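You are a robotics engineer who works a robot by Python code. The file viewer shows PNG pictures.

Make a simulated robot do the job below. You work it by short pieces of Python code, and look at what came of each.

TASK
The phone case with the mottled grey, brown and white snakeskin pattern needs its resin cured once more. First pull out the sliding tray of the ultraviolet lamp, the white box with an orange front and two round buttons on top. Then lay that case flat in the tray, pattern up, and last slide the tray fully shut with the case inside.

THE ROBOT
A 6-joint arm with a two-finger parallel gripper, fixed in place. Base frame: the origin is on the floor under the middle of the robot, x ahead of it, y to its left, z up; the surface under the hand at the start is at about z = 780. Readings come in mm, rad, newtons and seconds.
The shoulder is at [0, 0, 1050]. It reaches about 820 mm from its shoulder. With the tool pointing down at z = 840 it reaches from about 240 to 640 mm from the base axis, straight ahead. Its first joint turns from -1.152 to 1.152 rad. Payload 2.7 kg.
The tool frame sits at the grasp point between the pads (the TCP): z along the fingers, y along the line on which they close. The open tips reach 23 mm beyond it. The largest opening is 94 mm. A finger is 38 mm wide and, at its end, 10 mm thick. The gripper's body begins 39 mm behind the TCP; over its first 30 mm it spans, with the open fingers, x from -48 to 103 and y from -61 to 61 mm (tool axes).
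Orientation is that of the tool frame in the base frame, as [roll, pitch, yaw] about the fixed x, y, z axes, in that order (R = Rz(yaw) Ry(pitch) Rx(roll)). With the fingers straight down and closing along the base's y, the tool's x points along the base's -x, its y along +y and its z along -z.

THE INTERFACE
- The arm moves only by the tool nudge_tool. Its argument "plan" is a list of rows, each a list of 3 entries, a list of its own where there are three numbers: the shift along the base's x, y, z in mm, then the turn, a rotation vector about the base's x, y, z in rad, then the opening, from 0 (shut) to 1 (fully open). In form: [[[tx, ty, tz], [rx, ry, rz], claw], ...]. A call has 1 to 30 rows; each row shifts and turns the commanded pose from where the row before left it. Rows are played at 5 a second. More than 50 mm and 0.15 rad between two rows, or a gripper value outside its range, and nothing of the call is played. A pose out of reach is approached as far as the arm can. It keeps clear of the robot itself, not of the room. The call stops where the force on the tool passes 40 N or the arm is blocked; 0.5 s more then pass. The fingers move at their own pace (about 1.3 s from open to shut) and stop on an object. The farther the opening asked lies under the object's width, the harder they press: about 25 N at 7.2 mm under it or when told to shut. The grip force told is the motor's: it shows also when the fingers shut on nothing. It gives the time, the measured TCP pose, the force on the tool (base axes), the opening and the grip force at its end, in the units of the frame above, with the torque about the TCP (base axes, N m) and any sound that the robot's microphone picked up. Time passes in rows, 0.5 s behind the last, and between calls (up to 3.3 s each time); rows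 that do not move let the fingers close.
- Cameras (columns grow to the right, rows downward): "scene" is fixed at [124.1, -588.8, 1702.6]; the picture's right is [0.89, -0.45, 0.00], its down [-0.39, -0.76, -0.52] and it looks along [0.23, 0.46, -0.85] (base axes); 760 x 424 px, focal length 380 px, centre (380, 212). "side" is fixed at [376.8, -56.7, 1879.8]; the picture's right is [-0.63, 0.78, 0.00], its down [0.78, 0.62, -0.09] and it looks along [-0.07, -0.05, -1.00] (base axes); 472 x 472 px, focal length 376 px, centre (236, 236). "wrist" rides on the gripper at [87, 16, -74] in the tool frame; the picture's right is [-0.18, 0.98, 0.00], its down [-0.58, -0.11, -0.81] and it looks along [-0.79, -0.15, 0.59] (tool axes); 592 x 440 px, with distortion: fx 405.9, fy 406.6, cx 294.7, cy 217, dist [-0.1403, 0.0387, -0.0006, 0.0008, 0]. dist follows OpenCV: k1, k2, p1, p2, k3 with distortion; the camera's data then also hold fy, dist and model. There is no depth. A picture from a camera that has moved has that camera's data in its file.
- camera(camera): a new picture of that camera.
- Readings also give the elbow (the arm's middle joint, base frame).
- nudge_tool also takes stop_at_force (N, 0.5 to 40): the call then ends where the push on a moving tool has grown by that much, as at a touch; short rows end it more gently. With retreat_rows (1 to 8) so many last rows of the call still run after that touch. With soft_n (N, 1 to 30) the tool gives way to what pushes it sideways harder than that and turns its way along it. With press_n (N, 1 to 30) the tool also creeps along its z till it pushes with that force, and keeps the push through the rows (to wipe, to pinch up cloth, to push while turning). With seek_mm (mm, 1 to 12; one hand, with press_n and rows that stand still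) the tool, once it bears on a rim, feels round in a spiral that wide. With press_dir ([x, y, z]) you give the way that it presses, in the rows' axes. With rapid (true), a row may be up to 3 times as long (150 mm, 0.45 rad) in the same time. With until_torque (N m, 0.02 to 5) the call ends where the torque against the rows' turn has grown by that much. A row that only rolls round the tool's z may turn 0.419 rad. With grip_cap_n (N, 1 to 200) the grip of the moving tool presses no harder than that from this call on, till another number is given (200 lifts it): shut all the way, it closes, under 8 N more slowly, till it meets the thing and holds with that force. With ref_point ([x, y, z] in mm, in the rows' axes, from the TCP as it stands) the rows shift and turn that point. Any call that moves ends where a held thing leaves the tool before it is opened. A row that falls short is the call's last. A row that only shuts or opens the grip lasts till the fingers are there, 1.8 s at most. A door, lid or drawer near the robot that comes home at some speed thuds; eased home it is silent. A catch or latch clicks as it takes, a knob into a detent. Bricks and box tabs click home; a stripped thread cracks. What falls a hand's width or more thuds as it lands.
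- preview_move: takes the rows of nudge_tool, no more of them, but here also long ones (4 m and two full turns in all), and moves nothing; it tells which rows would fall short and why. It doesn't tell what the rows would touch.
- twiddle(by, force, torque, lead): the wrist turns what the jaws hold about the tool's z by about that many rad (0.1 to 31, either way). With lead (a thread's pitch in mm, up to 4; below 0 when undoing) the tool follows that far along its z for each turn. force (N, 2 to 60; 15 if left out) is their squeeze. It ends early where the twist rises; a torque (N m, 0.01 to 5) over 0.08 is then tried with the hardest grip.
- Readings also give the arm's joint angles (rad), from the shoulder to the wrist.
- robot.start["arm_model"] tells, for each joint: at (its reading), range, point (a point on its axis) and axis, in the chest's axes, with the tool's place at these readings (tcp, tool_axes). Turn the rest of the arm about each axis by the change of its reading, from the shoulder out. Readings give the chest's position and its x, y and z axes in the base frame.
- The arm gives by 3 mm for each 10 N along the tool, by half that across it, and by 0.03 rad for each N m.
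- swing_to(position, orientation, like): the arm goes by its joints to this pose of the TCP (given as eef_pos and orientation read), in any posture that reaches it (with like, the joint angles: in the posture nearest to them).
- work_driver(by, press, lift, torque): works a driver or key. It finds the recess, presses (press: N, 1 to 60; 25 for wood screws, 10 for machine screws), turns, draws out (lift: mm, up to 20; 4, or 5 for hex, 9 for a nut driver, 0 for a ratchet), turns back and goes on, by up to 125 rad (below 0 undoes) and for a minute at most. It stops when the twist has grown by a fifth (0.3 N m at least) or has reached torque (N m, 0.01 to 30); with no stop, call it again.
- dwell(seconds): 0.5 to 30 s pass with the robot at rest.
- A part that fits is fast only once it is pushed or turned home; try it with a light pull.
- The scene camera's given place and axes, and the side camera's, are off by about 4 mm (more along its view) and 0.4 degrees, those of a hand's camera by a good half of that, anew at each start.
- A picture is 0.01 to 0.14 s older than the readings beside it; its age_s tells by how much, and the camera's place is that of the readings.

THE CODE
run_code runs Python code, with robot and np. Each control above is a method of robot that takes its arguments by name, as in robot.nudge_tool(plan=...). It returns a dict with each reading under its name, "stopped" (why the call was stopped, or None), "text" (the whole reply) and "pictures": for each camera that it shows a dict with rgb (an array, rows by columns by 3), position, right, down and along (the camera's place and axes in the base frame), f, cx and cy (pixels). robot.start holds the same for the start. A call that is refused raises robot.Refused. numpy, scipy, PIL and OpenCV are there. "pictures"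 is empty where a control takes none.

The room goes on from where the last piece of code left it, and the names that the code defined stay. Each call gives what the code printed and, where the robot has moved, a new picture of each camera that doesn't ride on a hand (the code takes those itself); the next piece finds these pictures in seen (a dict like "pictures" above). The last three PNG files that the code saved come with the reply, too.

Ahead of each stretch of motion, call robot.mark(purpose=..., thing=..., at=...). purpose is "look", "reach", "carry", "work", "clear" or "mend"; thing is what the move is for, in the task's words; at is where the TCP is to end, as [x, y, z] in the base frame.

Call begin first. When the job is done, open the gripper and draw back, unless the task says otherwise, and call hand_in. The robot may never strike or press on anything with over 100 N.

Request:
begin()

```text
The code runs in /workdir/runs/start0.
t: 0.0
eef_pos: [428.6, 220.9, 1028.3]
orientation: [3.142, 0.0, -3.141]
ft_force: [-0.5, -0.9, 0.1]
moment: [-0.03, -0.02, -0.01]
width: 94.0
gripper_force: 0.1
joint angles: [-0.578, 0.506, 0.0, 1.522, 0.0, 1.114, 0.578]
elbow: [149.9, 97.8, 1314.4]
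chest position: [-0.3, -0.6, 1050.5]
chest axes: [[1.0, -0.0002, 0.0], [0.0002, 1.0, 0.0], [0.0, 0.0, 1.0]]
at 0 s; pictures: scene, side
```

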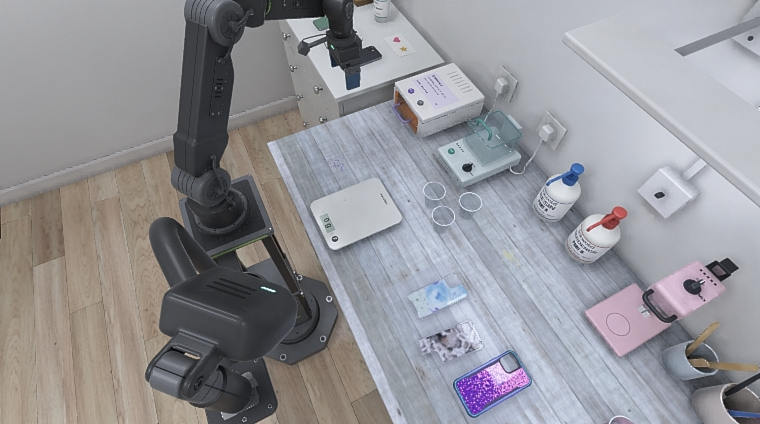

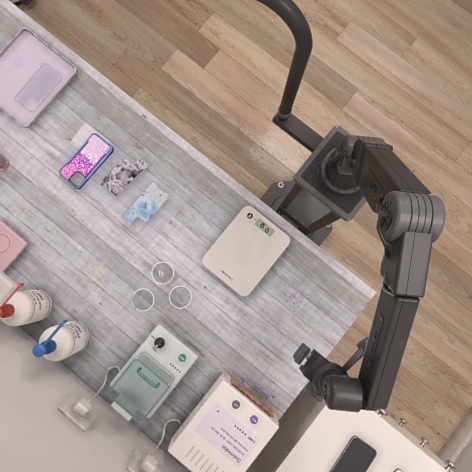

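```python
from PIL import Image
import cv2
print(robot.start.keys())
print(robot.start['arm_model'])
P=robot.start['pictures']
for k,v in P.items():
    print(k,{a:b for a,b in v.items() if a!='rgb'})
def crop(p,box,s,name):
    im=Image.fromarray(p['rgb']).crop(box)
    im=im.resize((im.width*s,im.height*s),Image.BICUBIC); im.save(name)
crop(P['scene'],(370,40,530,160),7,'a.png')
crop(P['side'],(150,350,300,472),7,'b.png')
w=robot.camera(camera='wrist')
print(w.keys())
W0=w['pictures']['wrist']
print({a:b for a,b in W0.items() if a!='rgb'})
Image.fromarray(W0['rgb']).resize((1184,880),Image.BICUBIC).save('c.png')
```

```text
dict_keys(['stopped', 'text', 't', 'eef_pos', 'orientation', 'ft_force', 'moment', 'width', 'gripper_force', 'joint angles', 'elbow', 'chest position', 'chest axes', 'pictures', 'arm_model'])
{'at': [-0.57753, 0.50562, 0.0, 1.52193, -0.00035, 1.11422, 0.57788], 'range': [[-1.11701, 1.11701], [-1.46608, 2.05949], [0.0, 0.0], [0.03491, 2.56563], [-2.86234, 2.86234], [-2.00713, 2.00713], [-3.00197, 3.00197]], 'point': [[0.0, 0.0, -117.0], [0.0, 0.0, 0.0], [39.0, 25.4, 84.0], [150.5, 98.1, 266.3], [237.9, 155.1, 246.5], [428.1, 221.0, 150.6], [428.1, 221.0, 85.6]], 'axis': [[0.0, 0.0, -1.0], [-0.546, 0.8378, 0.0], [0.0, 0.0, 0.0], [-0.546, 0.8378, 0.0], [0.7519, 0.4901, -0.4409], [-0.5462, 0.8377, -0.0003], [0.0001, -0.0003, -1.0]], 'slides': [False, False, False, False, False, False, False], 'tcp': [428.1, 220.9, -21.4], 'tool_axes': [[-1.0, 0.0002, -0.0001], [0.0002, 1.0, -0.0003], [0.0001, -0.0003, -1.0]]}
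scene {'position': array([ 124.1, -588.8, 1702.6]), 'right': array([ 0.8926, -0.4509,  0.    ]), 'down': array([-0.385 , -0.7622, -0.5204]), 'along': array([ 0.2346,  0.4645, -0.8539]), 'f': 380.5, 'cx': 380.0, 'cy': 212.0, 'age_s': 0.097}
wrist {'position': array([ 339.7,  236.8, 1101.8]), 'right': array([1.832e-01, 9.830e-01, 1.000e-04]), 'down': array([ 0.5808, -0.1083,  0.8068]), 'along': array([ 0.7932, -0.1477, -0.5908]), 'f': 405.9, 'cx': 294.7, 'cy': 217.0, 'fy': 406.6, 'dist': array([-0.1403,  0.0387, -0.0006,  0.0008,  0.    ]), 'model': 'radial', 'age_s': 0.109}
side {'position': array([ 376.8,  -56.7, 1879.8]), 'right': array([-0.6269,  0.7791,  0.    ]), 'down': array([ 0.7761,  0.6245, -0.0876]), 'along': array([-0.0682, -0.0549, -0.9962]), 'f': 375.9, 'cx': 236.0, 'cy': 236.0, 'age_s': 0.087}
dict_keys(['stopped', 'text', 'taken', 'pictures'])
{'position': array([ 339.7,  236.8, 1101.8]), 'right': array([1.832e-01, 9.830e-01, 1.000e-04]), 'down': array([ 0.5808, -0.1083,  0.8068]), 'along': array([ 0.7932, -0.1477, -0.5908]), 'f': 405.9, 'cx': 294.7, 'cy': 217.0, 'fy': 406.6, 'dist': array([-0.1403,  0.0387, -0.0006,  0.0008,  0.    ]), 'model': 'radial', 'age_s': 0.109}
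at 0 s; pictures: a.png, b.png, c.png
```

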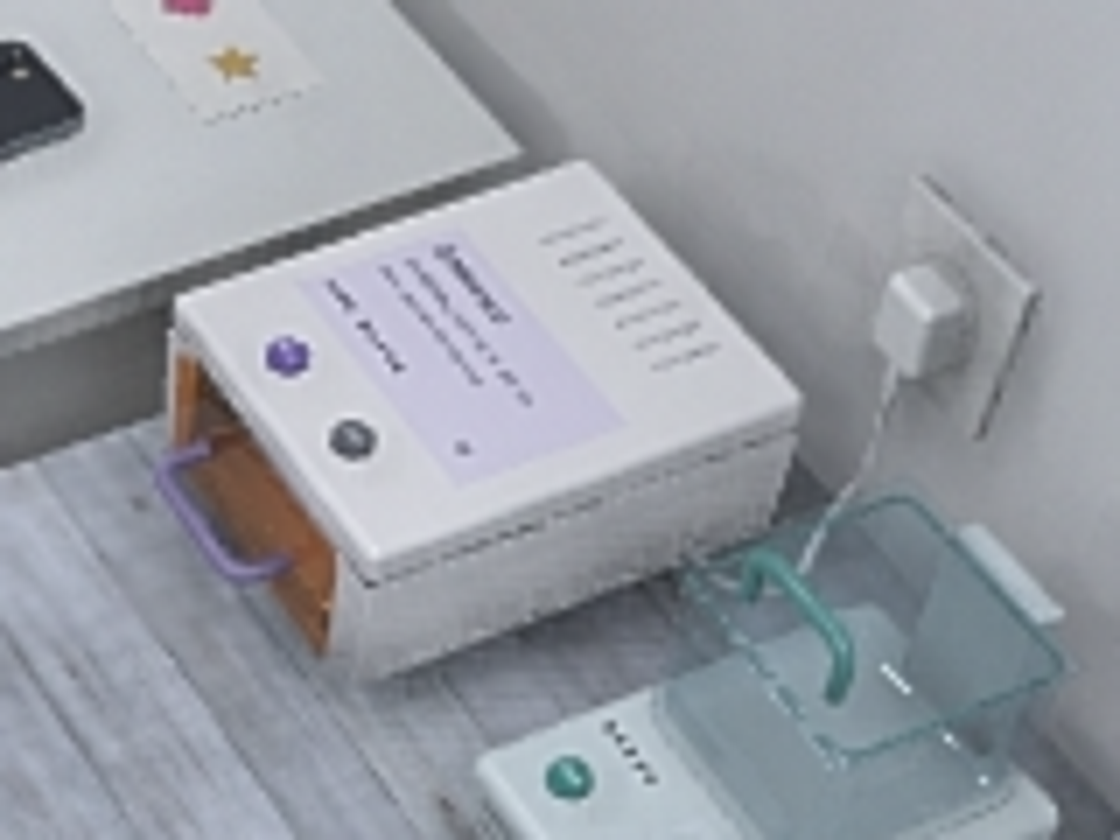

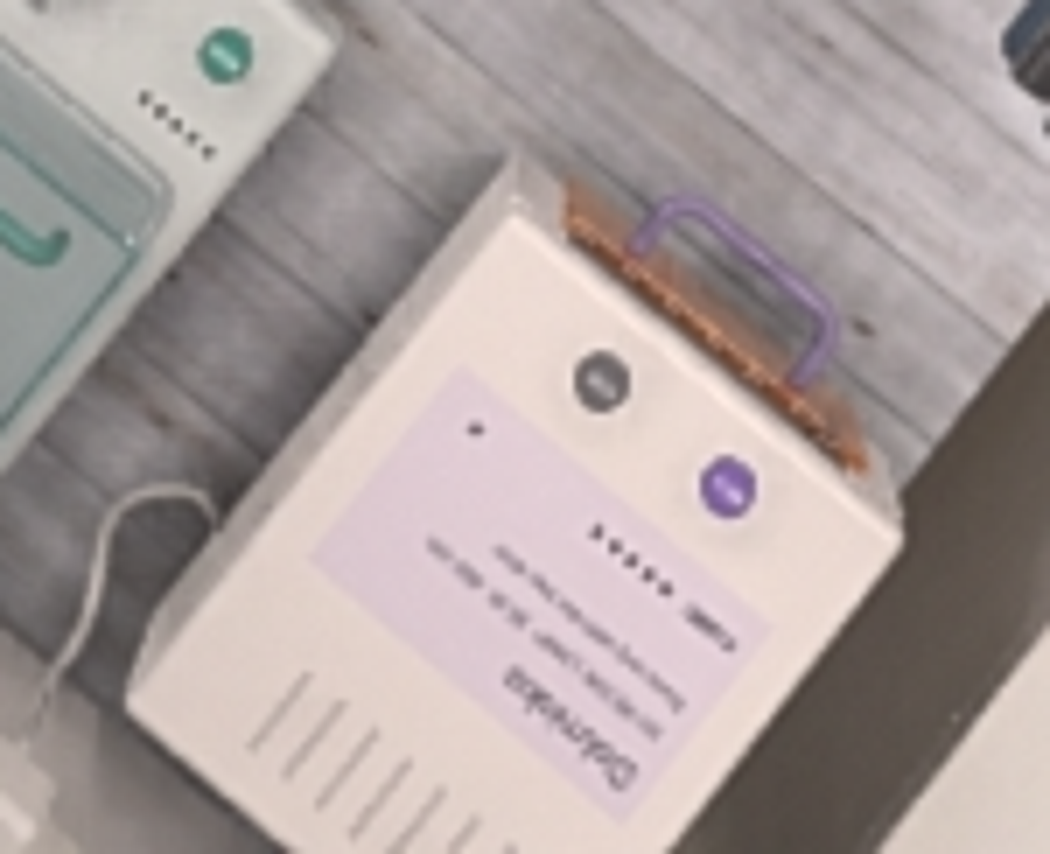

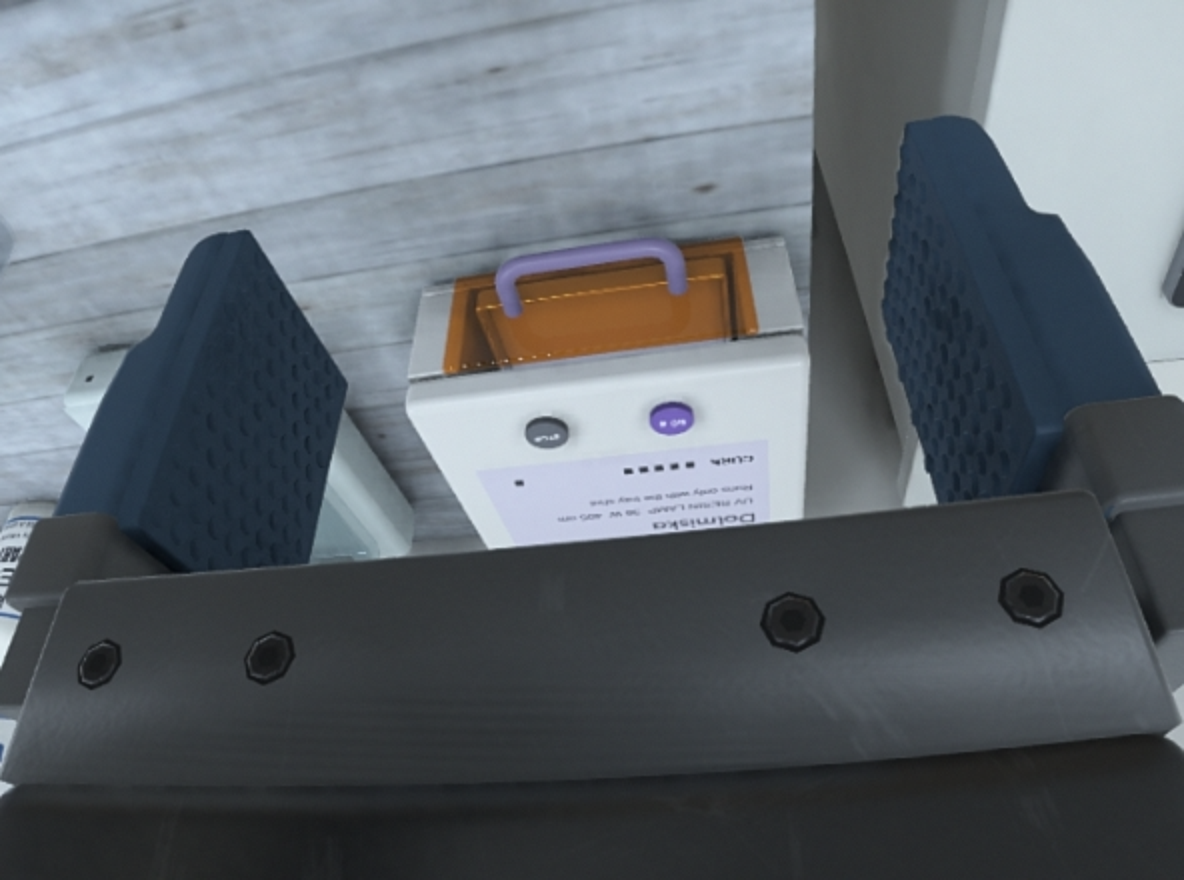

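```python
np.set_printoptions(precision=1,suppress=True)
def ray(p,u,v):
    if 'dist' in p:
        K=np.array([[p['f'],0,p['cx']],[0,p['fy'],p['cy']],[0,0,1]])
        x,y=cv2.undistortPointsIter(np.array([[[u,v]]],float),K,np.array(p['dist']),None,None,(3,100,1e-9))[0,0]
    else:
        x,y=(u-p['cx'])/p['f'],(v-p['cy'])/p['f']
    d=x*np.array(p['right'])+y*np.array(p['down'])+np.array(p['along'])
    return np.array(p['position'],float),d/np.linalg.norm(d)
def proj(p,X):
    X=np.atleast_2d(np.array(X,float))-p['position']
    c=np.stack([X@p['right'],X@p['down'],X@p['along']],1)
    if 'dist' in p:
        K=np.array([[p['f'],0,p['cx']],[0,p['fy'],p['cy']],[0,0,1]])
        return cv2.projectPoints(c,np.zeros(3),np.zeros(3),K,np.array(p['dist']))[0][:,0]
    return c[:,:2]/c[:,2:]*p['f']+[p['cx'],p['cy']]
def atz(p,u,v,z):
    o,d=ray(p,u,v); return o+d*(z-o[2])/d[2]
def tri(*obs):
    A=np.zeros((3,3));b=np.zeros(3);R=[]
    for p,u,v in obs:
        o,d=ray(p,u,v);M=np.eye(3)-np.outer(d,d);A+=M;b+=M@o;R.append((o,M))
    X=np.linalg.solve(A,b)
    return X,np.array([np.linalg.norm(M@(X-o)) for o,M in R])
S0,D0=P['scene'],P['side']
def A_(u,v): return (S0,370+(u+.5)/7-.5,40+(v+.5)/7-.5)
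def B_(u,v): return (D0,150+(u+.5)/7-.5,350+(v+.5)/7-.5)
def C_(u,v): return (W0,(u+.5)/2-.5,(v+.5)/2-.5)
pts={'purple btn':(A_(287,354),B_(730,490),C_(671,421)),
'grey btn':(A_(353,437),B_(602,385),C_(547,436)),
'top front -y':(A_(372,560),B_(513,215),C_(408,408)),
'top front +y':(A_(178,298),B_(902,542),C_(806,358)),
'handle root -y':(A_(283,565),B_(637,250),C_(513,312)),
'handle root +y':(A_(208,447),B_(797,380),C_(677,290)),
'handle corner -y':(A_(235,572),B_(682,203),C_(505,270)),
'handle corner +y':(A_(160,466),B_(833,322),C_(672,248)),
'bottom front -y':(A_(360,685),B_(510,152),C_(421,290)),
'orange bottom -y':(A_(324,657),B_(568,178),C_(456,279)),
'orange top -y':(A_(337,545),B_(565,232),C_(444,375)),
'orange top +y':(A_(178,345),B_(863,470),C_(759,335)),
}
for k,o in pts.items(): print(k,*tri(*o))
print('back top -y',tri(A_(802,397),B_(127,705)))
crop(S0,(395,260,545,424),6,'a.png')
crop(D0,(50,120,180,240),8,'b.png')
```

```text
purple btn [645.1 220.8 873.4] [3.2 3.8 2.5]
grey btn [645.2 160.9 873.8] [3.3 4.  2.1]
top front -y [619.9  98.5 866.8] [3.7 4.3 1.5]
top front +y [622.8 284.5 864.4] [2.8 3.1 3. ]
handle root -y [609.6 150.6 822.8] [4.9 5.3 1.9]
handle root +y [610.8 229.8 823.8] [2.5 3.2 2.5]
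handle corner -y [584.9 153.7 823.6] [3.5 5.1 3.3]
handle corner +y [585.3 229.1 822.9] [2.9 3.6 1.9]
bottom front -y [619.8  94.9 789.1] [3.7 5.1 3. ]
orange bottom -y [613.1 117.5 791. ] [3.  4.5 2.7]
orange top -y [614.1 118.8 857.5] [3.2 4.9 4. ]
orange top +y [612.7 262.8 856.6] [4.1 4.7 2. ]
back top -y (array([846.1,  99.9, 865.2]), array([4.2, 4.2]))
at 0 s; pictures: a.png, b.png
```

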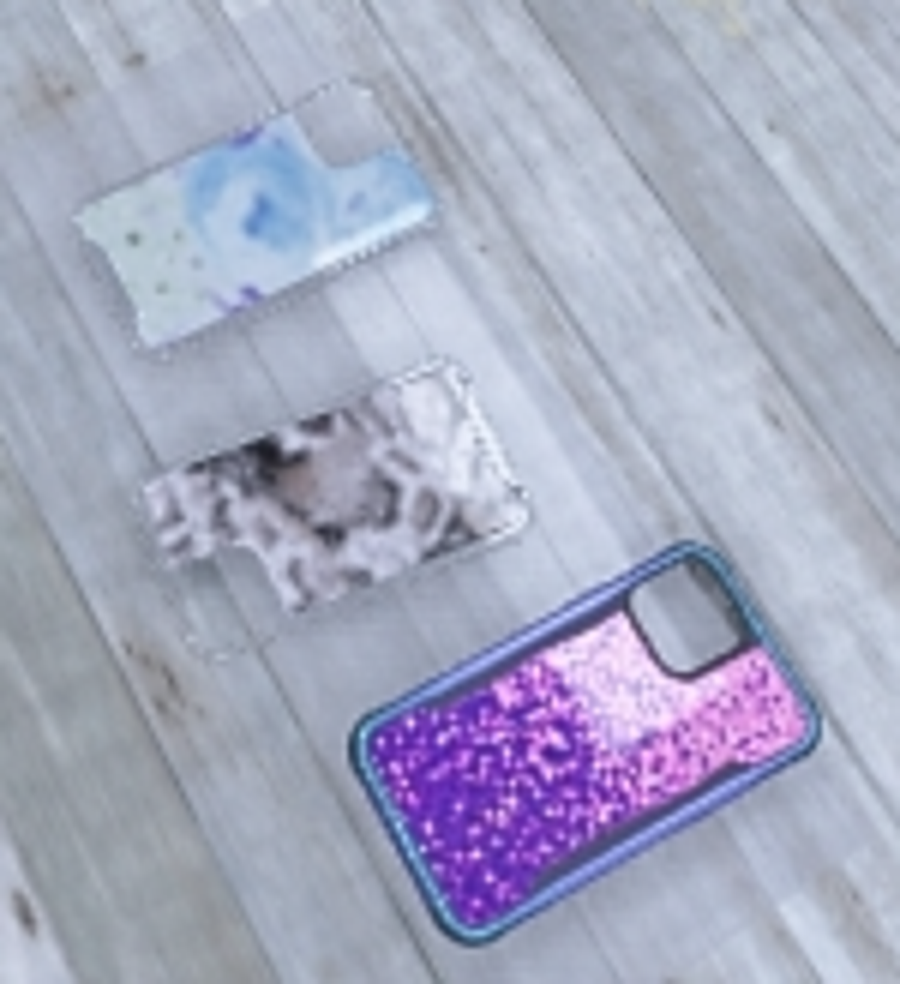

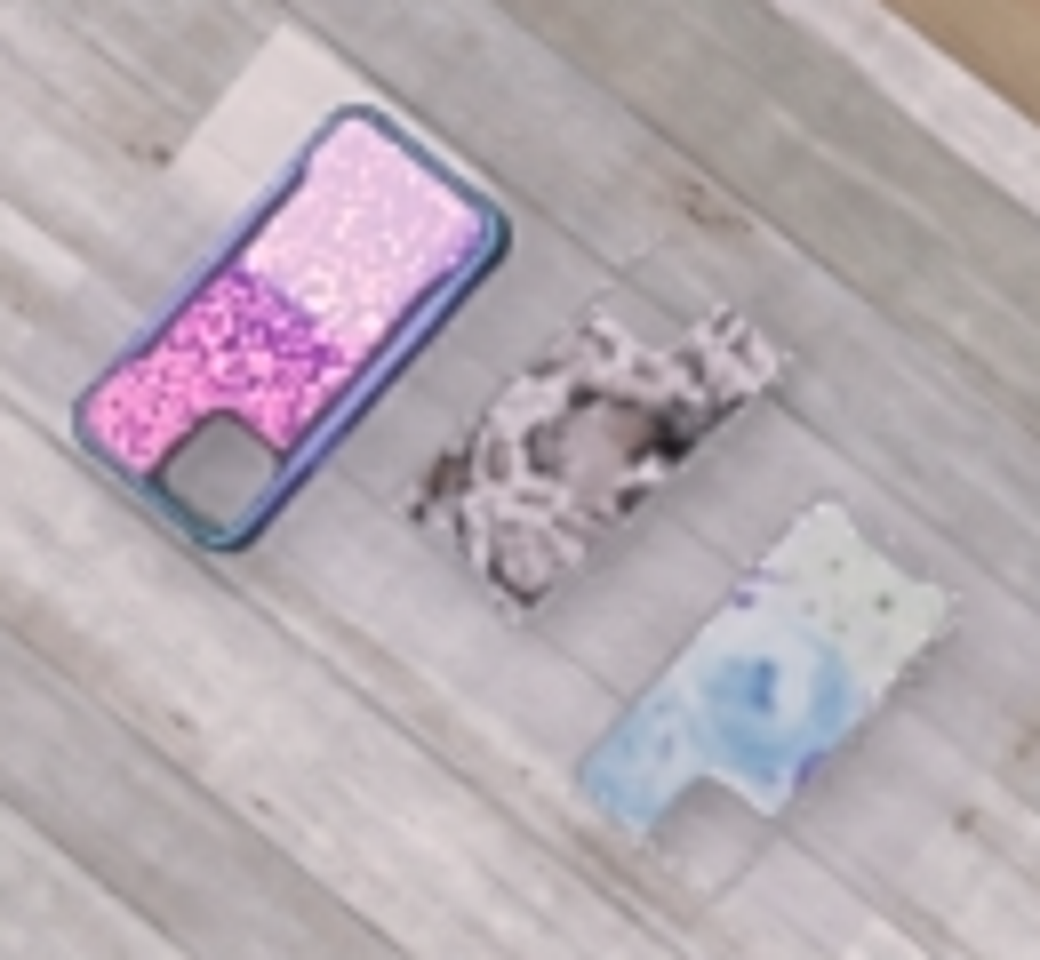

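```python
def ortho(p,x0,x1,y0,y1,z,s,grid=20):
    # picture up = +x, left = +y
    xs=np.arange(x1,x0,-1/s); ys=np.arange(y1,y0,-1/s)
    Y,X=np.meshgrid(ys,xs)
    uv=proj(p,np.stack([X.ravel(),Y.ravel(),np.full(X.size,z)],1)).astype(np.float32)
    im=cv2.remap(np.ascontiguousarray(p['rgb']),uv[:,0].reshape(X.shape),uv[:,1].reshape(X.shape),cv2.INTER_CUBIC)
    if grid:
        for x in range(int(np.ceil(x0/grid)*grid),int(x1),grid):
            r=int((x1-x)*s); cv2.line(im,(0,r),(10,r),(255,0,0),1); cv2.putText(im,str(x),(12,r+4),0,.4,(255,0,0),1)
            for y in range(int(np.ceil(y0/grid)*grid),int(y1),grid):
                cv2.circle(im,(int((y1-y)*s),r),1,(255,0,0),-1)
        for y in range(int(np.ceil(y0/grid)*grid),int(y1),grid):
            c=int((y1-y)*s); cv2.line(im,(c,0),(c,10),(255,0,0),1); cv2.putText(im,str(y),(c-15,22),0,.4,(255,0,0),1)
    return im
def avgcam(name,n=8):
    ps=[robot.camera(camera=name)['pictures'][name] for _ in range(n)]
    p=dict(ps[-1]); p['rgb']=np.mean([q['rgb'] for q in ps],0).round().astype(np.uint8); return p
Image.fromarray(ortho(S0,260,520,-500,-180,790,3.5)).save('a.png')
Image.fromarray(ortho(D0,260,520,-500,-180,790,3.5)).save('b.png')
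Image.fromarray(ortho(D0,100,950,-800,450,780,1,100)).save('c.png')
```

```text
at 0 s; pictures: a.png, b.png, c.png
```

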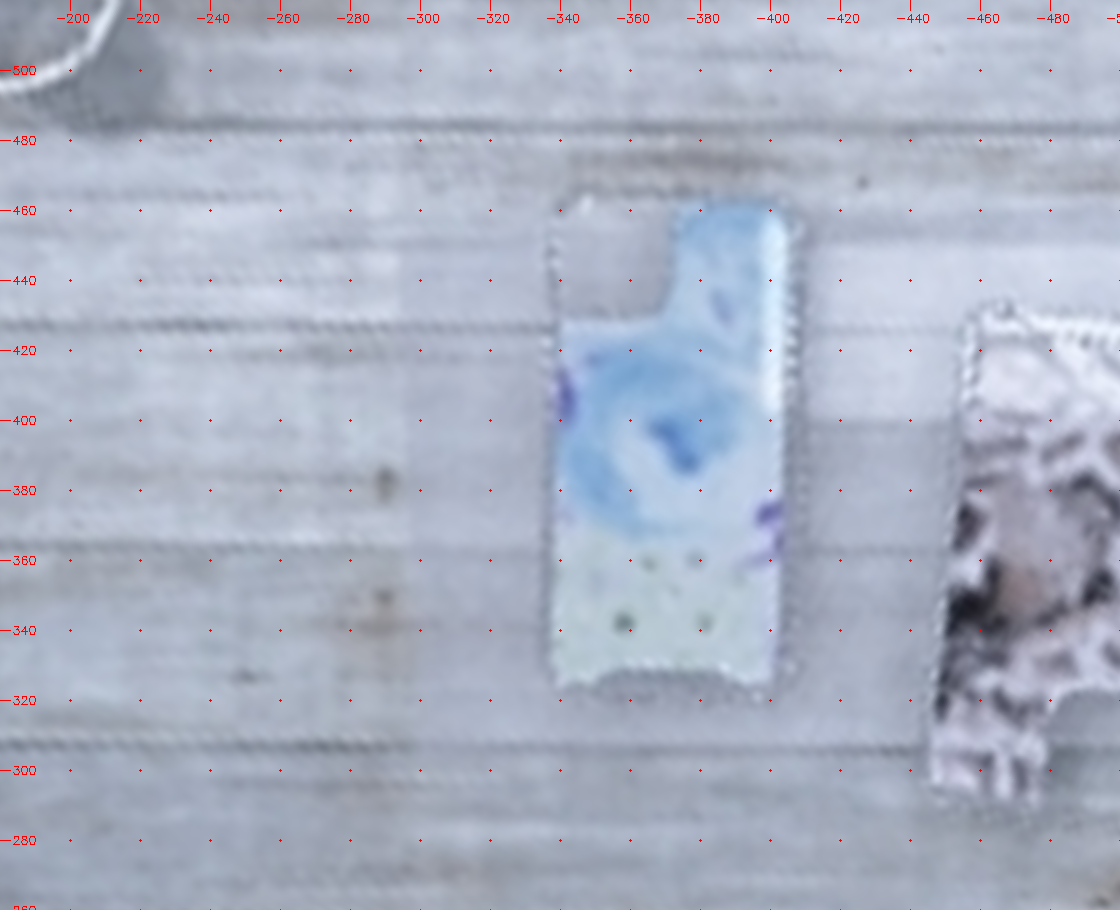

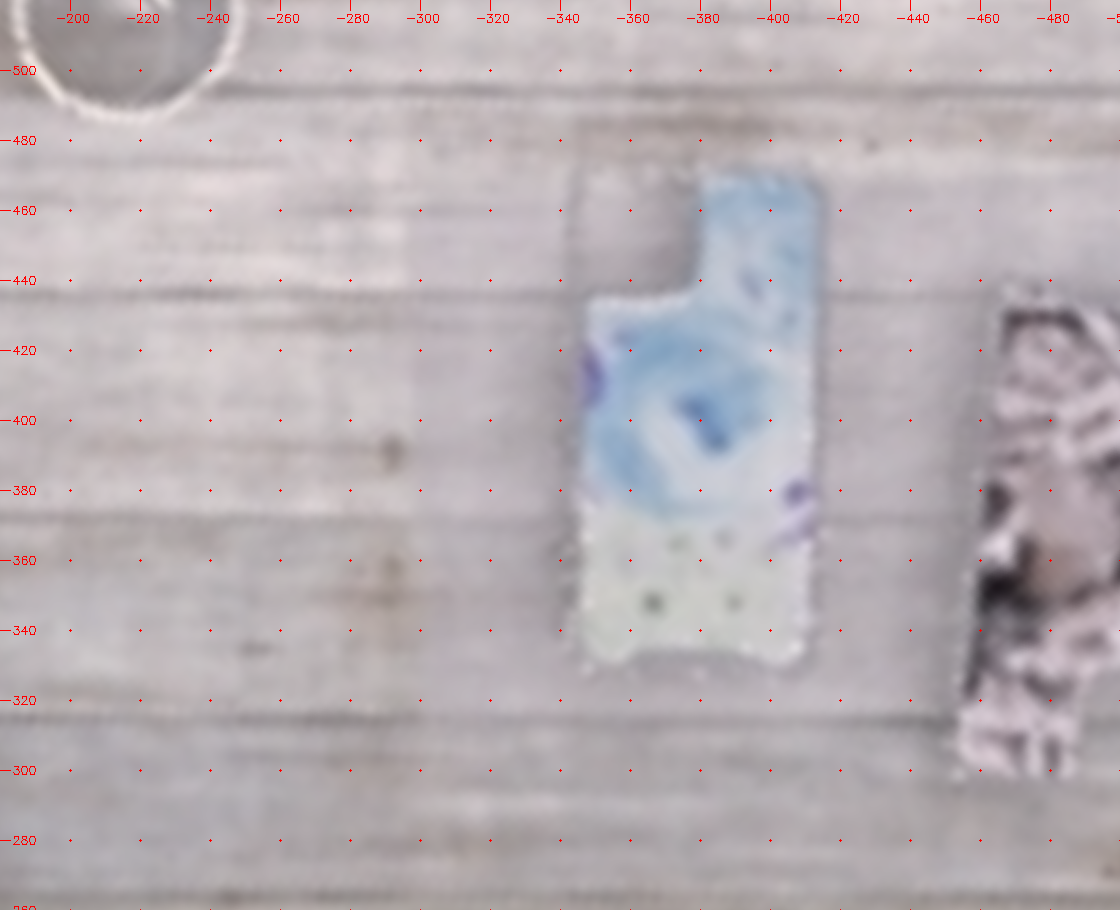

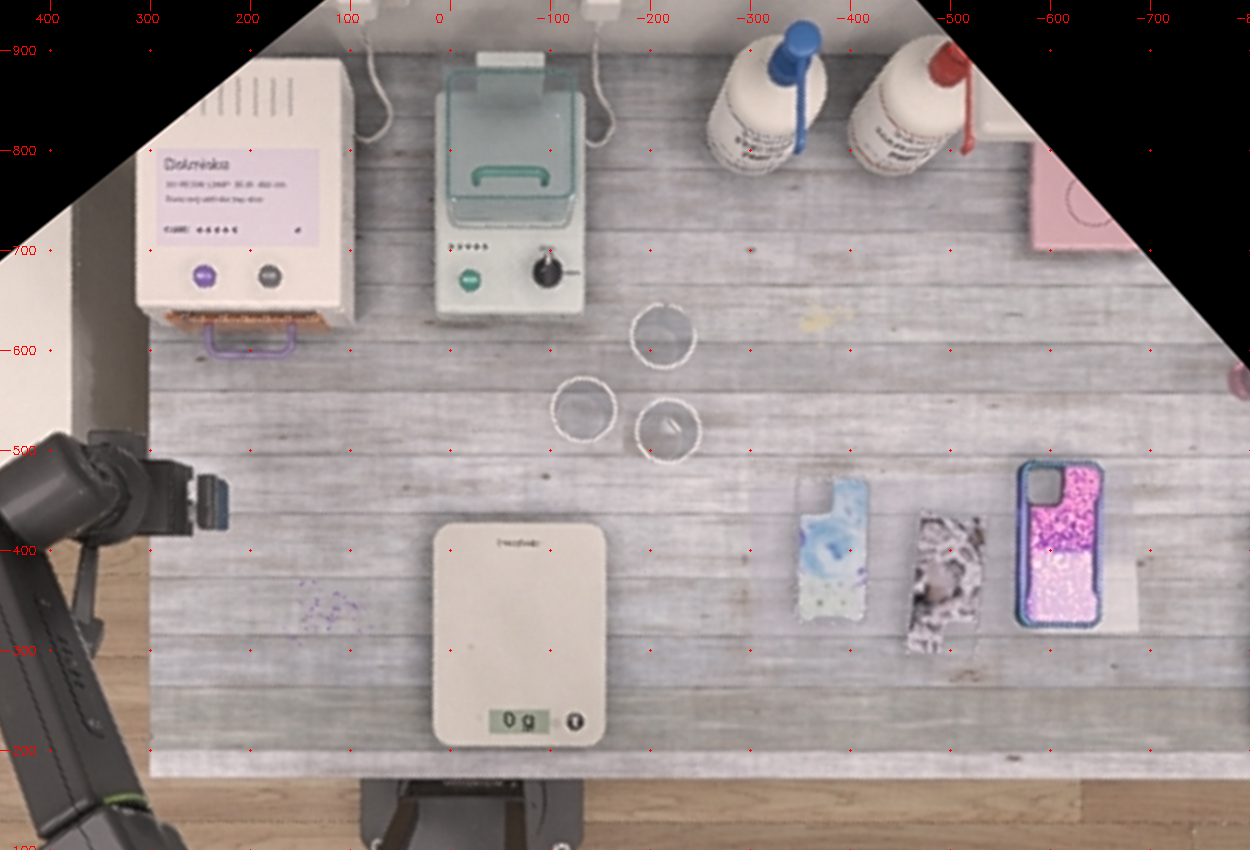

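```python
S1=avgcam('scene',4);D1=avgcam('side',4);W1=avgcam('wrist',4)
print(np.abs(S1['rgb'].astype(int)-S0['rgb']).mean())
crop(S1,(280,0,400,100),9,'a.png')
crop(D1,(280,320,400,420),9,'b.png')
crop(W1,(190,100,420,230),5,'c.png')
```

```text
0.6492676266137041
at 0 s; pictures: a.png, b.png, c.png
```

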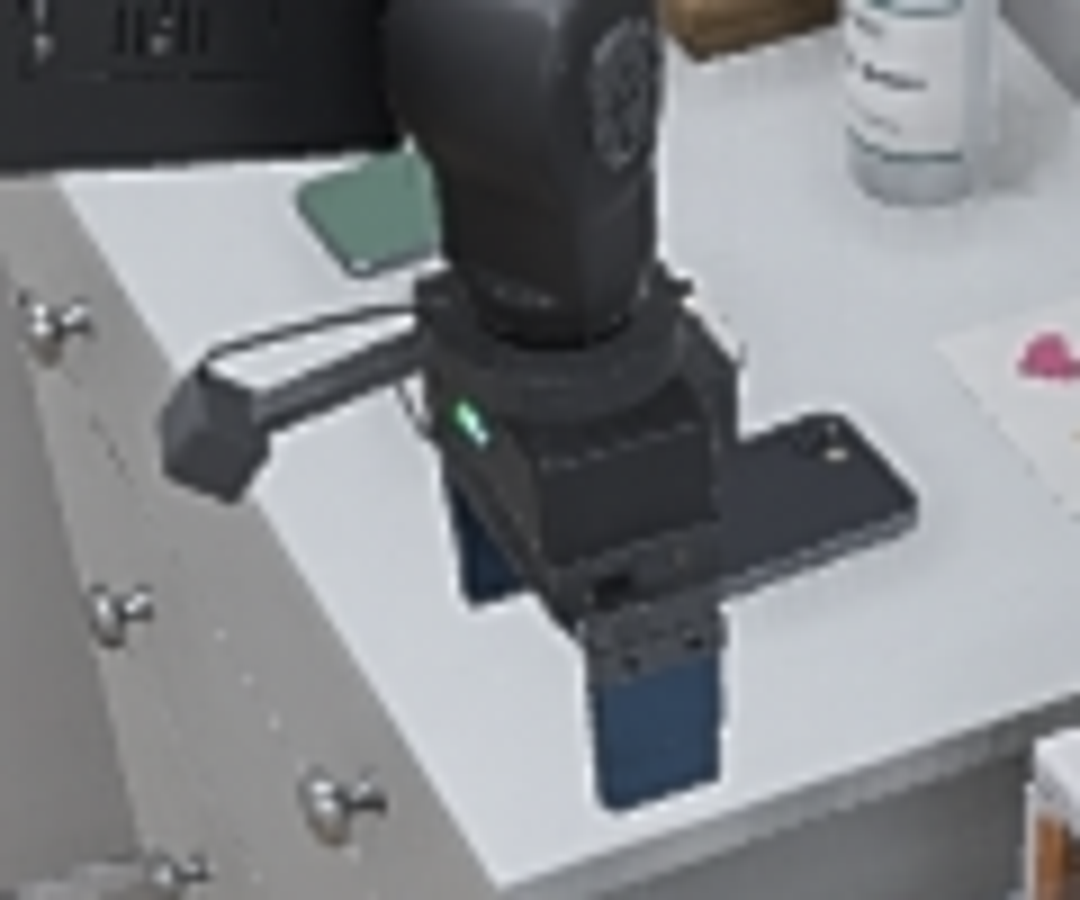

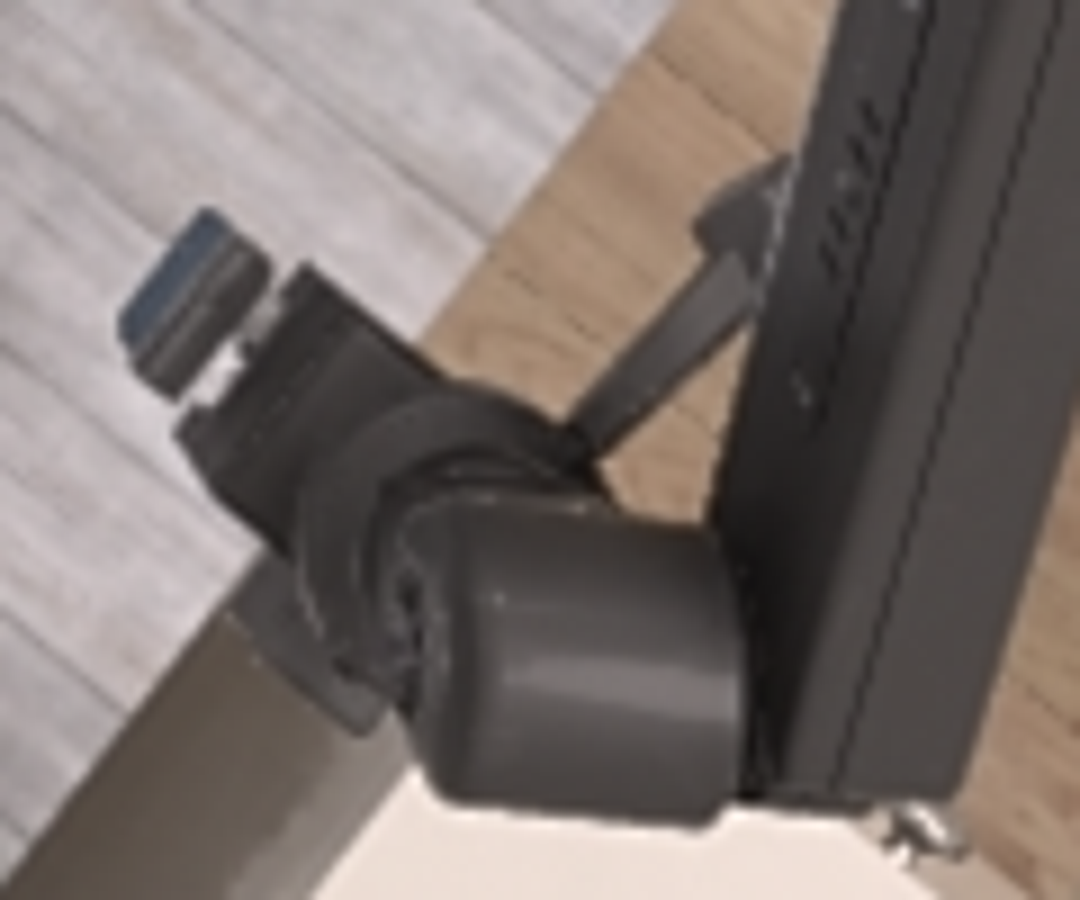

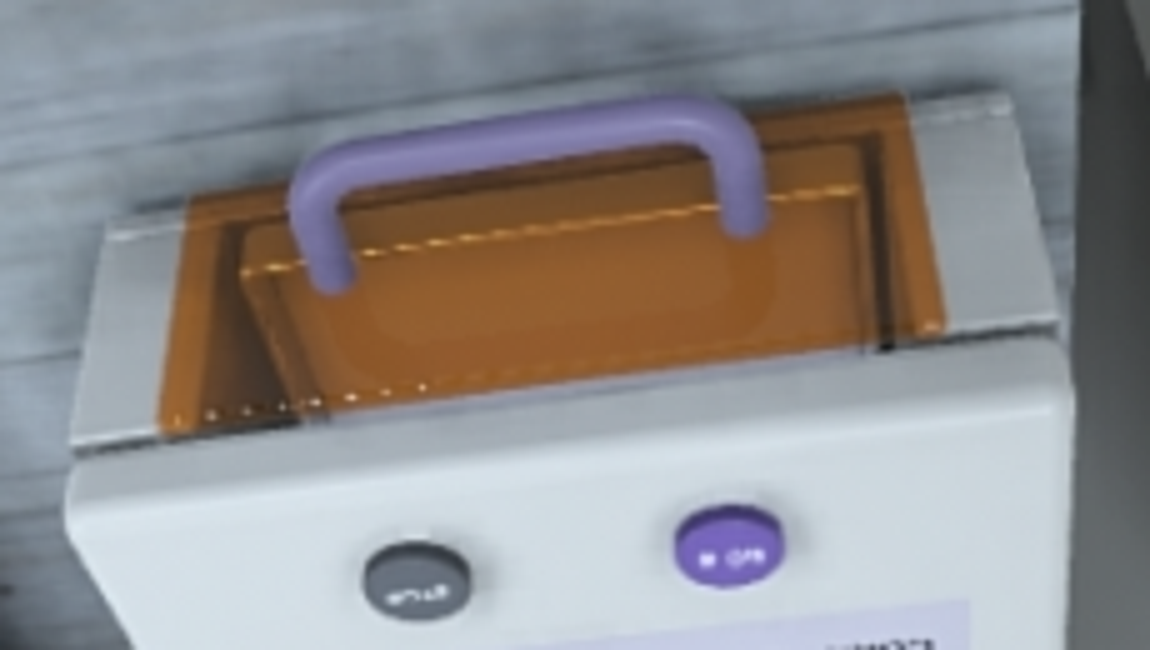

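```python
from scipy.spatial.transform import Rotation as Rot, Slerp
from scipy.interpolate import CubicSpline, PchipInterpolator
Rdown=Rot.from_matrix(np.array([[-1,0,0],[0,1,0],[0,0,-1.]]))
def Rt(yaw=0,tilt=0): # yaw about z, then lean so that the fingers point toward +x
    return Rot.from_rotvec([0,-np.radians(tilt),0])*Rot.from_rotvec([0,0,np.radians(yaw)])*Rdown
last=robot.start
def cur(): return np.array(last['eef_pos'],float),Rot.from_euler('xyz',last['orientation'])
def bez(P,t):
    P=[np.array(p,float) for p in P]
    while len(P)>1: P=[(1-t)*a+t*b for a,b in zip(P[:-1],P[1:])]
    return P[0]
def sm(t): t=np.clip(t,0,1); return t*t*(3-2*t)
def path(p0,R0,ctrl,R1,g0,g1,n,rspan=(0,1),gspan=(0,1)):
    rows=[];pp=np.array(p0,float);Rp=R0;rv=(R1*R0.inv()).as_rotvec()
    for i in range(1,n+1):
        t=i/n;p=bez([p0]+list(ctrl),sm(t))
        R=Rot.from_rotvec(rv*sm((t-rspan[0])/(rspan[1]-rspan[0])))*R0
        g=g0+(g1-g0)*np.clip((t-gspan[0])/(gspan[1]-gspan[0]),0,1)
        rows.append([(p-pp).tolist(),(R*Rp.inv()).as_rotvec().tolist(),float(g)]);pp=p;Rp=R
    print('max step',max(np.linalg.norm(r[0]) for r in rows),max(np.linalg.norm(r[1]) for r in rows))
    return rows
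def go(rows,**k):
    global last
    last=robot.nudge_tool(plan=rows,**k); print(last['text']); return last
p0,R0=cur()
Rh=Rt(90,20); print(np.round(Rh.as_matrix(),2).tolist())
zt=Rh.apply([0,0,1]); bar=np.array([584,190.5,823.])
pre=bar-zt*65
rows=path(p0,R0,[pre-zt*70,pre],Rh,1,22/94,18,gspan=(0,.6))
print(robot.preview_move(plan=rows+[[(zt*54).tolist(),[0,0,0],.2],[[-200,0,0],[0,0,0],0],[[0,0,100],[0,0,0],.2],[[-20,-680,0],(Rt(-5)*Rh.inv()).as_rotvec().tolist(),1],[[0,0,-130],[0,0,0],1]])['text'])
# finger tip check in fixed cameras
for p,box in ((S1,(280,0)),(D1,(280,320))):
    X=[p0+R0.apply(v) for v in ([19,-57,23],[-19,-57,23],[19,47,23],[87,16,-74])]
    print((proj(p,X)-box+.5)*9)
X=[p0+R0.apply(v) for v in ([19,-47,23],[-19,-47,23],[19,47,23],[-19,47,23],[19,-57,23],[19,57,23])]
print((proj(W1,X)+.5)*2)
```

```text
[[-0.0, -0.94, 0.34], [-1.0, 0.0, 0.0], [-0.0, -0.34, -0.94]]
max step 17.558147831980587 0.13281035150734
every row is in reach
[[618.5 827.1]
 [734.8 787.5]
 [479.9 620.7]
 [260.3 463.9]]
[[205.8 195.5]
 [113.3 315.2]
 [532.  459.8]
 [723.7 245.1]]
[[273.3 237.9]
 [368.2 390.8]
 [904.4 139.9]
 [880.8 327.5]
 [217.2 248.6]
 [976.5 131.3]]
at 0 s; pictures: scene, side
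```

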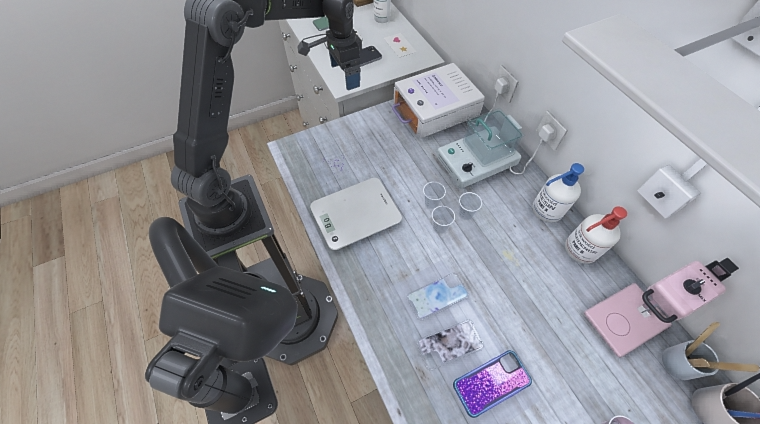

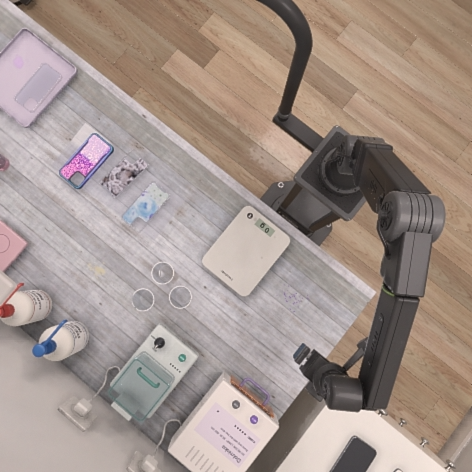

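```python
robot.mark(purpose='reach',thing='handle of the sliding tray of the ultraviolet lamp',at=(bar-zt*11).tolist())
go(rows)
cmd=(pre.copy(),Rh)
W2=avgcam('wrist',3)
def big(p,name,s=2): Image.fromarray(p['rgb']).resize((p['rgb'].shape[1]*s,p['rgb'].shape[0]*s),Image.BICUBIC).save(name)
big(W2,'a.png'); L2=last
```

```text
t: 3.9
eef_pos: [562.2, 190.4, 884.5]
orientation: [-2.791, -0.003, -1.571]
ft_force: [-0.5, -1.1, -0.1]
moment: [-0.04, -0.02, 0.01]
width: 22.5
gripper_force: 0.1
joint angles: [-0.45, 0.899, 0.0, 1.401, -0.297, 0.543, -0.888]
elbow: [241.4, 116.9, 1226.5]
joints allow a turn about the tool's z of: [3.84, -2.094]
chest position: [-0.3, -0.6, 1050.5]
chest axes: [[1.0, 0.0, 0.0], [0.0, 1.0, 0.0], [0.0, 0.0, 1.0]]
at 4 s; pictures: scene, side, a.png
```

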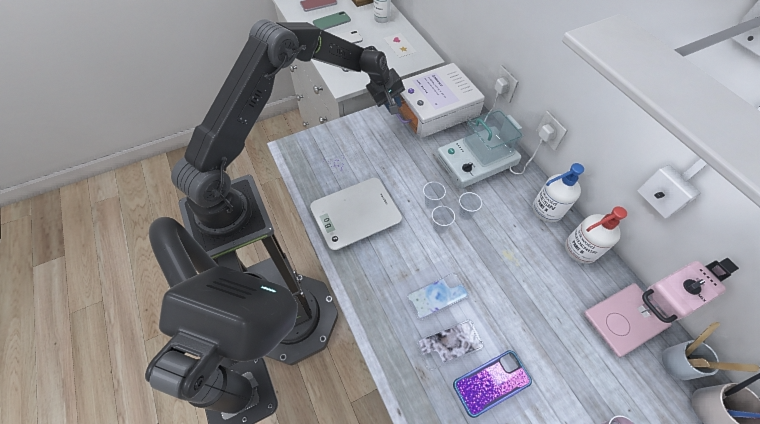

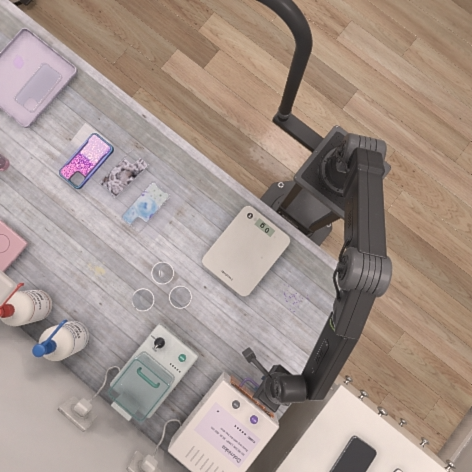

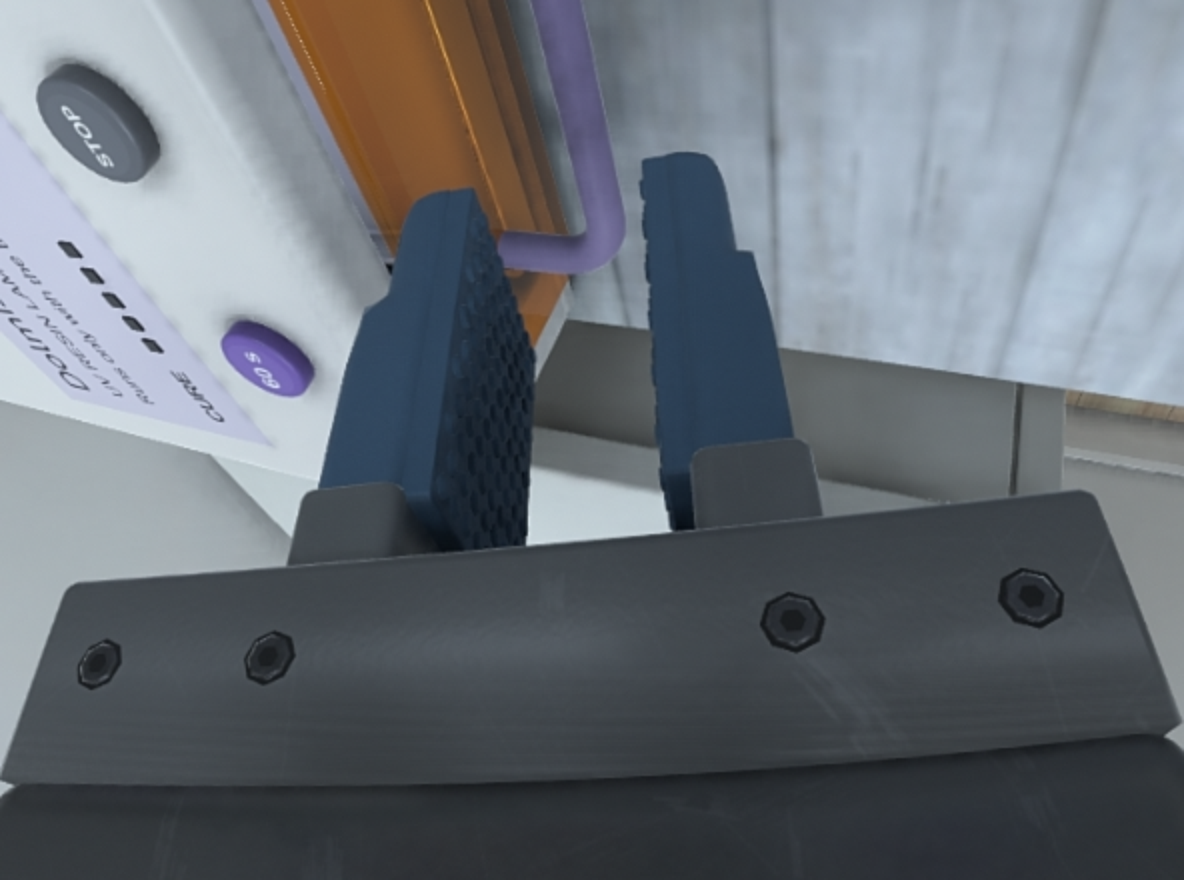

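```python
from scipy.optimize import least_squares
def adj(p,c):
    q=dict(p);M=np.stack([p['right'],p['down'],p['along']],1)
    q['position']=np.array(p['position'])+M@c[:3]
    M2=M@Rot.from_rotvec(np.radians(c[3:6])).as_matrix()
    q['right'],q['down'],q['along']=M2.T;return q
def w_(p,u,v): return (p,(u+.5)/2-.5,(v+.5)/2-.5)
def c5(u,v): return (W1,190+(u+.5)/5-.5,100+(v+.5)/5-.5)
def toolpt(L,v): return np.array(L['eef_pos'])+Rot.from_euler('xyz',L['orientation']).apply(v)
feat={'pb':[A_(287,354),B_(730,490),c5(731,554),w_(W2,262,362)],
'gb':[A_(353,437),B_(602,385),c5(418,587),w_(W2,89,127)],
'led1':[w_(W1,628.5,471),w_(W2,70,250)],
'led5':[w_(W1,690,465),w_(W2,153,346)],
'labelcorner':[w_(W1,768,440),w_(W2,275,447),B_(772,628),A_(297,275)],
'hc+':[c5(722,128),w_(W2,597,243),B_(828,322),A_(162,466)],
'hr+':[c5(745,222),A_(208,447),B_(797,380)],
'hr-':[c5(334,277),A_(283,565),B_(637,250)],
'ob+':[c5(903,92),w_(W2,569,283)],
'ob-':[c5(190,198),A_(324,657),B_(568,178)],
'ot-':[c5(160,428),A_(337,545),B_(565,232)],
'ot+':[c5(947,325),A_(178,345),B_(863,470)],
}
tab={'k0':[w_(W1,706,188),A_(140,503),B_(863,327)],
'k1':[(S0,*proj(S0,[382,-290,790])[0]),(D0,*proj(D0,[391,-292.3,790])[0])],
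'k2':[(S0,*proj(S0,[326.7,-250,790])[0]),(D0,*proj(D0,[334.7,-253,790])[0])],
'k3':[(S0,*proj(S0,[468,-426.5,790])[0]),(D0,*proj(D0,[478.5,-429,790])[0])]}
fing=[(robot.start,W1,1,-1,248,231),(robot.start,W1,1,1,905,124),(robot.start,W1,-1,-1,347,383),(robot.start,W1,-1,1,884,310),(L2,W2,1,-1,472,188),(L2,W2,1,1,641,159),(L2,W2,-1,-1,535,355)]
def camof(p,x): return adj(p,x[0:6] if 'dist' in p else x[6:12] if p['cx']==380 else x[12:18])
def solve():
    allf={**feat,**tab};keys=list(allf)
    x0=np.r_[np.zeros(18),19,23,.5,780,np.concatenate([tri(*allf[k])[0] for k in keys])]
    def res(x):
        r=[x[0:3]/2,x[3:6]/.25,x[6:9]/[4,4,7],x[9:12]/.4,x[12:15]/[4,4,7],x[15:18]/.4,(x[18:22]-[19,23,.5,780])/[.5,.5,.7,2]]
        for i,k in enumerate(keys):
            X=x[22+3*i:25+3*i]
            for p,u,v in allf[k]: r.append((proj(camof(p,x),X)[0]-[u,v])/((1 if 'dist' in p else .5)*(3 if k[0] in 'ho' else 1)))
            if k in tab: r.append([(X[2]-x[21])/.1])
        for L,p,sx,sy,u,v in fing:
            X=toolpt(L,[sx*x[18],sy*(L['width']/2+x[20]),x[19]]);r.append(proj(camof(p,x),X)[0]-w_(p,u,v)[1:])
        return np.concatenate(r)
    s=least_squares(res,x0,loss='soft_l1');x=s.x
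    print('cost',s.cost,len(s.fun));print(np.round(x[:22],2).tolist())
    for i,k in enumerate(keys): print(k,x[22+3*i:25+3*i],[np.round(proj(camof(p,x),x[22+3*i:25+3*i])[0]-[u,v],1).tolist() for p,u,v in allf[k]])
    return x
CAL=solve()
def C(p): return camof(p,CAL)
# bar as the crossing of two planes
def plane(p,a,b):
    o,d1=ray(C(p),*a);_,d2=ray(C(p),*b);n=np.cross(d1,d2);n/=np.linalg.norm(n);return n,n@o
n1,e1=plane(W1,c5(400,155)[1:],c5(640,121)[1:]);n2,e2=plane(W2,w_(W2,556,0)[1:],w_(W2,598,180)[1:])
for y in (170,190,210):
    print(y,np.linalg.solve([[n1[0],n1[2]],[n2[0],n2[2]]],[e1-n1[1]*y,e2-n2[1]*y]))
```

```text
cost 34.151053835567424 132
[0.25, 1.23, 1.3, 0.02, 0.03, 0.24, 1.3, 1.18, -4.45, -0.16, 0.19, -0.17, -0.01, -0.69, 3.81, 0.07, 0.11, 0.14, 18.37, 23.02, 0.64, 780.0]
pb [646.9 219.1 871.8] [[0.3, -0.3], [-0.4, -0.0], [-0.2, -0.3], [0.2, 0.2]]
gb [646.4 159.  872.4] [[0.2, -0.4], [-0.3, -0.2], [-0.1, 0.6], [0.3, -0.0]]
led1 [688.4 192.5 869.5] [[0.0, -0.1], [-0.0, 0.0]]
led5 [688.5 224.4 869.3] [[0.1, -0.5], [-0.2, 0.1]]
labelcorner [675.  264.4 868.6] [[0.2, -0.6], [-1.2, -0.0], [0.5, 0.1], [-0.5, 0.5]]
hc+ [589.1 226.5 818.8] [[-0.9, -0.5], [0.2, 0.5], [-0.0, 0.8], [0.4, 0.5]]
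hr+ [612.2 229.  820.7] [[-0.1, 0.1], [-0.3, 0.1], [-0.1, 0.2]]
hr- [611.3 149.2 820.2] [[0.2, -0.6], [0.6, -0.7], [-0.0, -0.5]]
ob+ [611.9 262.7 796.7] [[0.9, 4.2], [1.4, -0.8]]
ob- [614.5 115.8 788.3] [[0.6, 0.0], [-0.1, -0.2], [-0.3, -0.4]]
ot- [615.1 117.1 853.1] [[1.5, 1.6], [-0.2, 0.8], [0.0, -0.8]]
ot+ [614.2 262.4 851.8] [[-0.6, 0.4], [0.2, 0.7], [0.9, 0.4]]
k0 [587.9 248.1 780. ] [[-0.1, 0.2], [-0.1, -0.1], [0.1, 0.0]]
k1 [ 387.5 -293.4  780. ] [[0.0, 0.0], [0.0, 0.0]]
k2 [ 331.1 -253.4  780. ] [[0.0, 0.2], [0.1, 0.2]]
k3 [ 475.1 -431.3  780. ] [[-0.0, -0.0], [-0.0, -0.0]]
170 [587.  816.7]
190 [586.3 817.7]
210 [585.5 818.8]
at 4 s; pictures: none, as the robot has not moved
```

```python
bar=np.array([586.0,189.5,819.])
gp=bar-zt*11
r=go(path(cur()[0],Rh,[gp],Rh,22/94,22/94,6),stop_at_force=8)
W3=avgcam('wrist',2);big(W3,'a.png')
if not r['stopped']:
    go([[[0,0,0],[0,0,0],0]])
    W4=avgcam('wrist',2);big(W4,'b.png');L4=last
```

```text
max step 14.130725171134408 0.0
t: 6.8
eef_pos: [581.3, 189.7, 828.5]
orientation: [-2.79, -0.003, -1.573]
ft_force: [0.2, 0.4, 0.0]
moment: [0.0, -0.02, -0.01]
width: 22.5
gripper_force: 0.0
joint angles: [-0.433, 1.061, 0.0, 1.276, -0.307, 0.503, -0.89]
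elbow: [266.0, 122.4, 1183.1]
joints allow a turn about the tool's z of: [3.84, -2.094]
chest position: [-0.3, -0.6, 1050.5]
chest axes: [[1.0, 0.0, 0.0], [0.0, 1.0, 0.0], [0.0, 0.0, 1.0]]
t: 7.5
eef_pos: [581.4, 189.7, 828.7]
orientation: [-2.789, -0.003, -1.561]
ft_force: [0.7, 0.1, 0.4]
mean force: [-0.09, -0.14, 0.05]
moment: [-0.14, -0.06, 0.33]
width: 8.4
gripper_force: 25.1
joint angles: [-0.433, 1.061, 0.0, 1.276, -0.309, 0.503, -0.901]
elbow: [266.0, 122.4, 1183.1]
joints allow a turn about the tool's z of: [3.84, -2.094]
chest position: [-0.3, -0.6, 1050.5]
chest axes: [[1.0, 0.0, 0.0], [0.0, 1.0, 0.0], [0.0, 0.0, 1.0]]
at 8 s; pictures: scene, side, a.png, b.png
```

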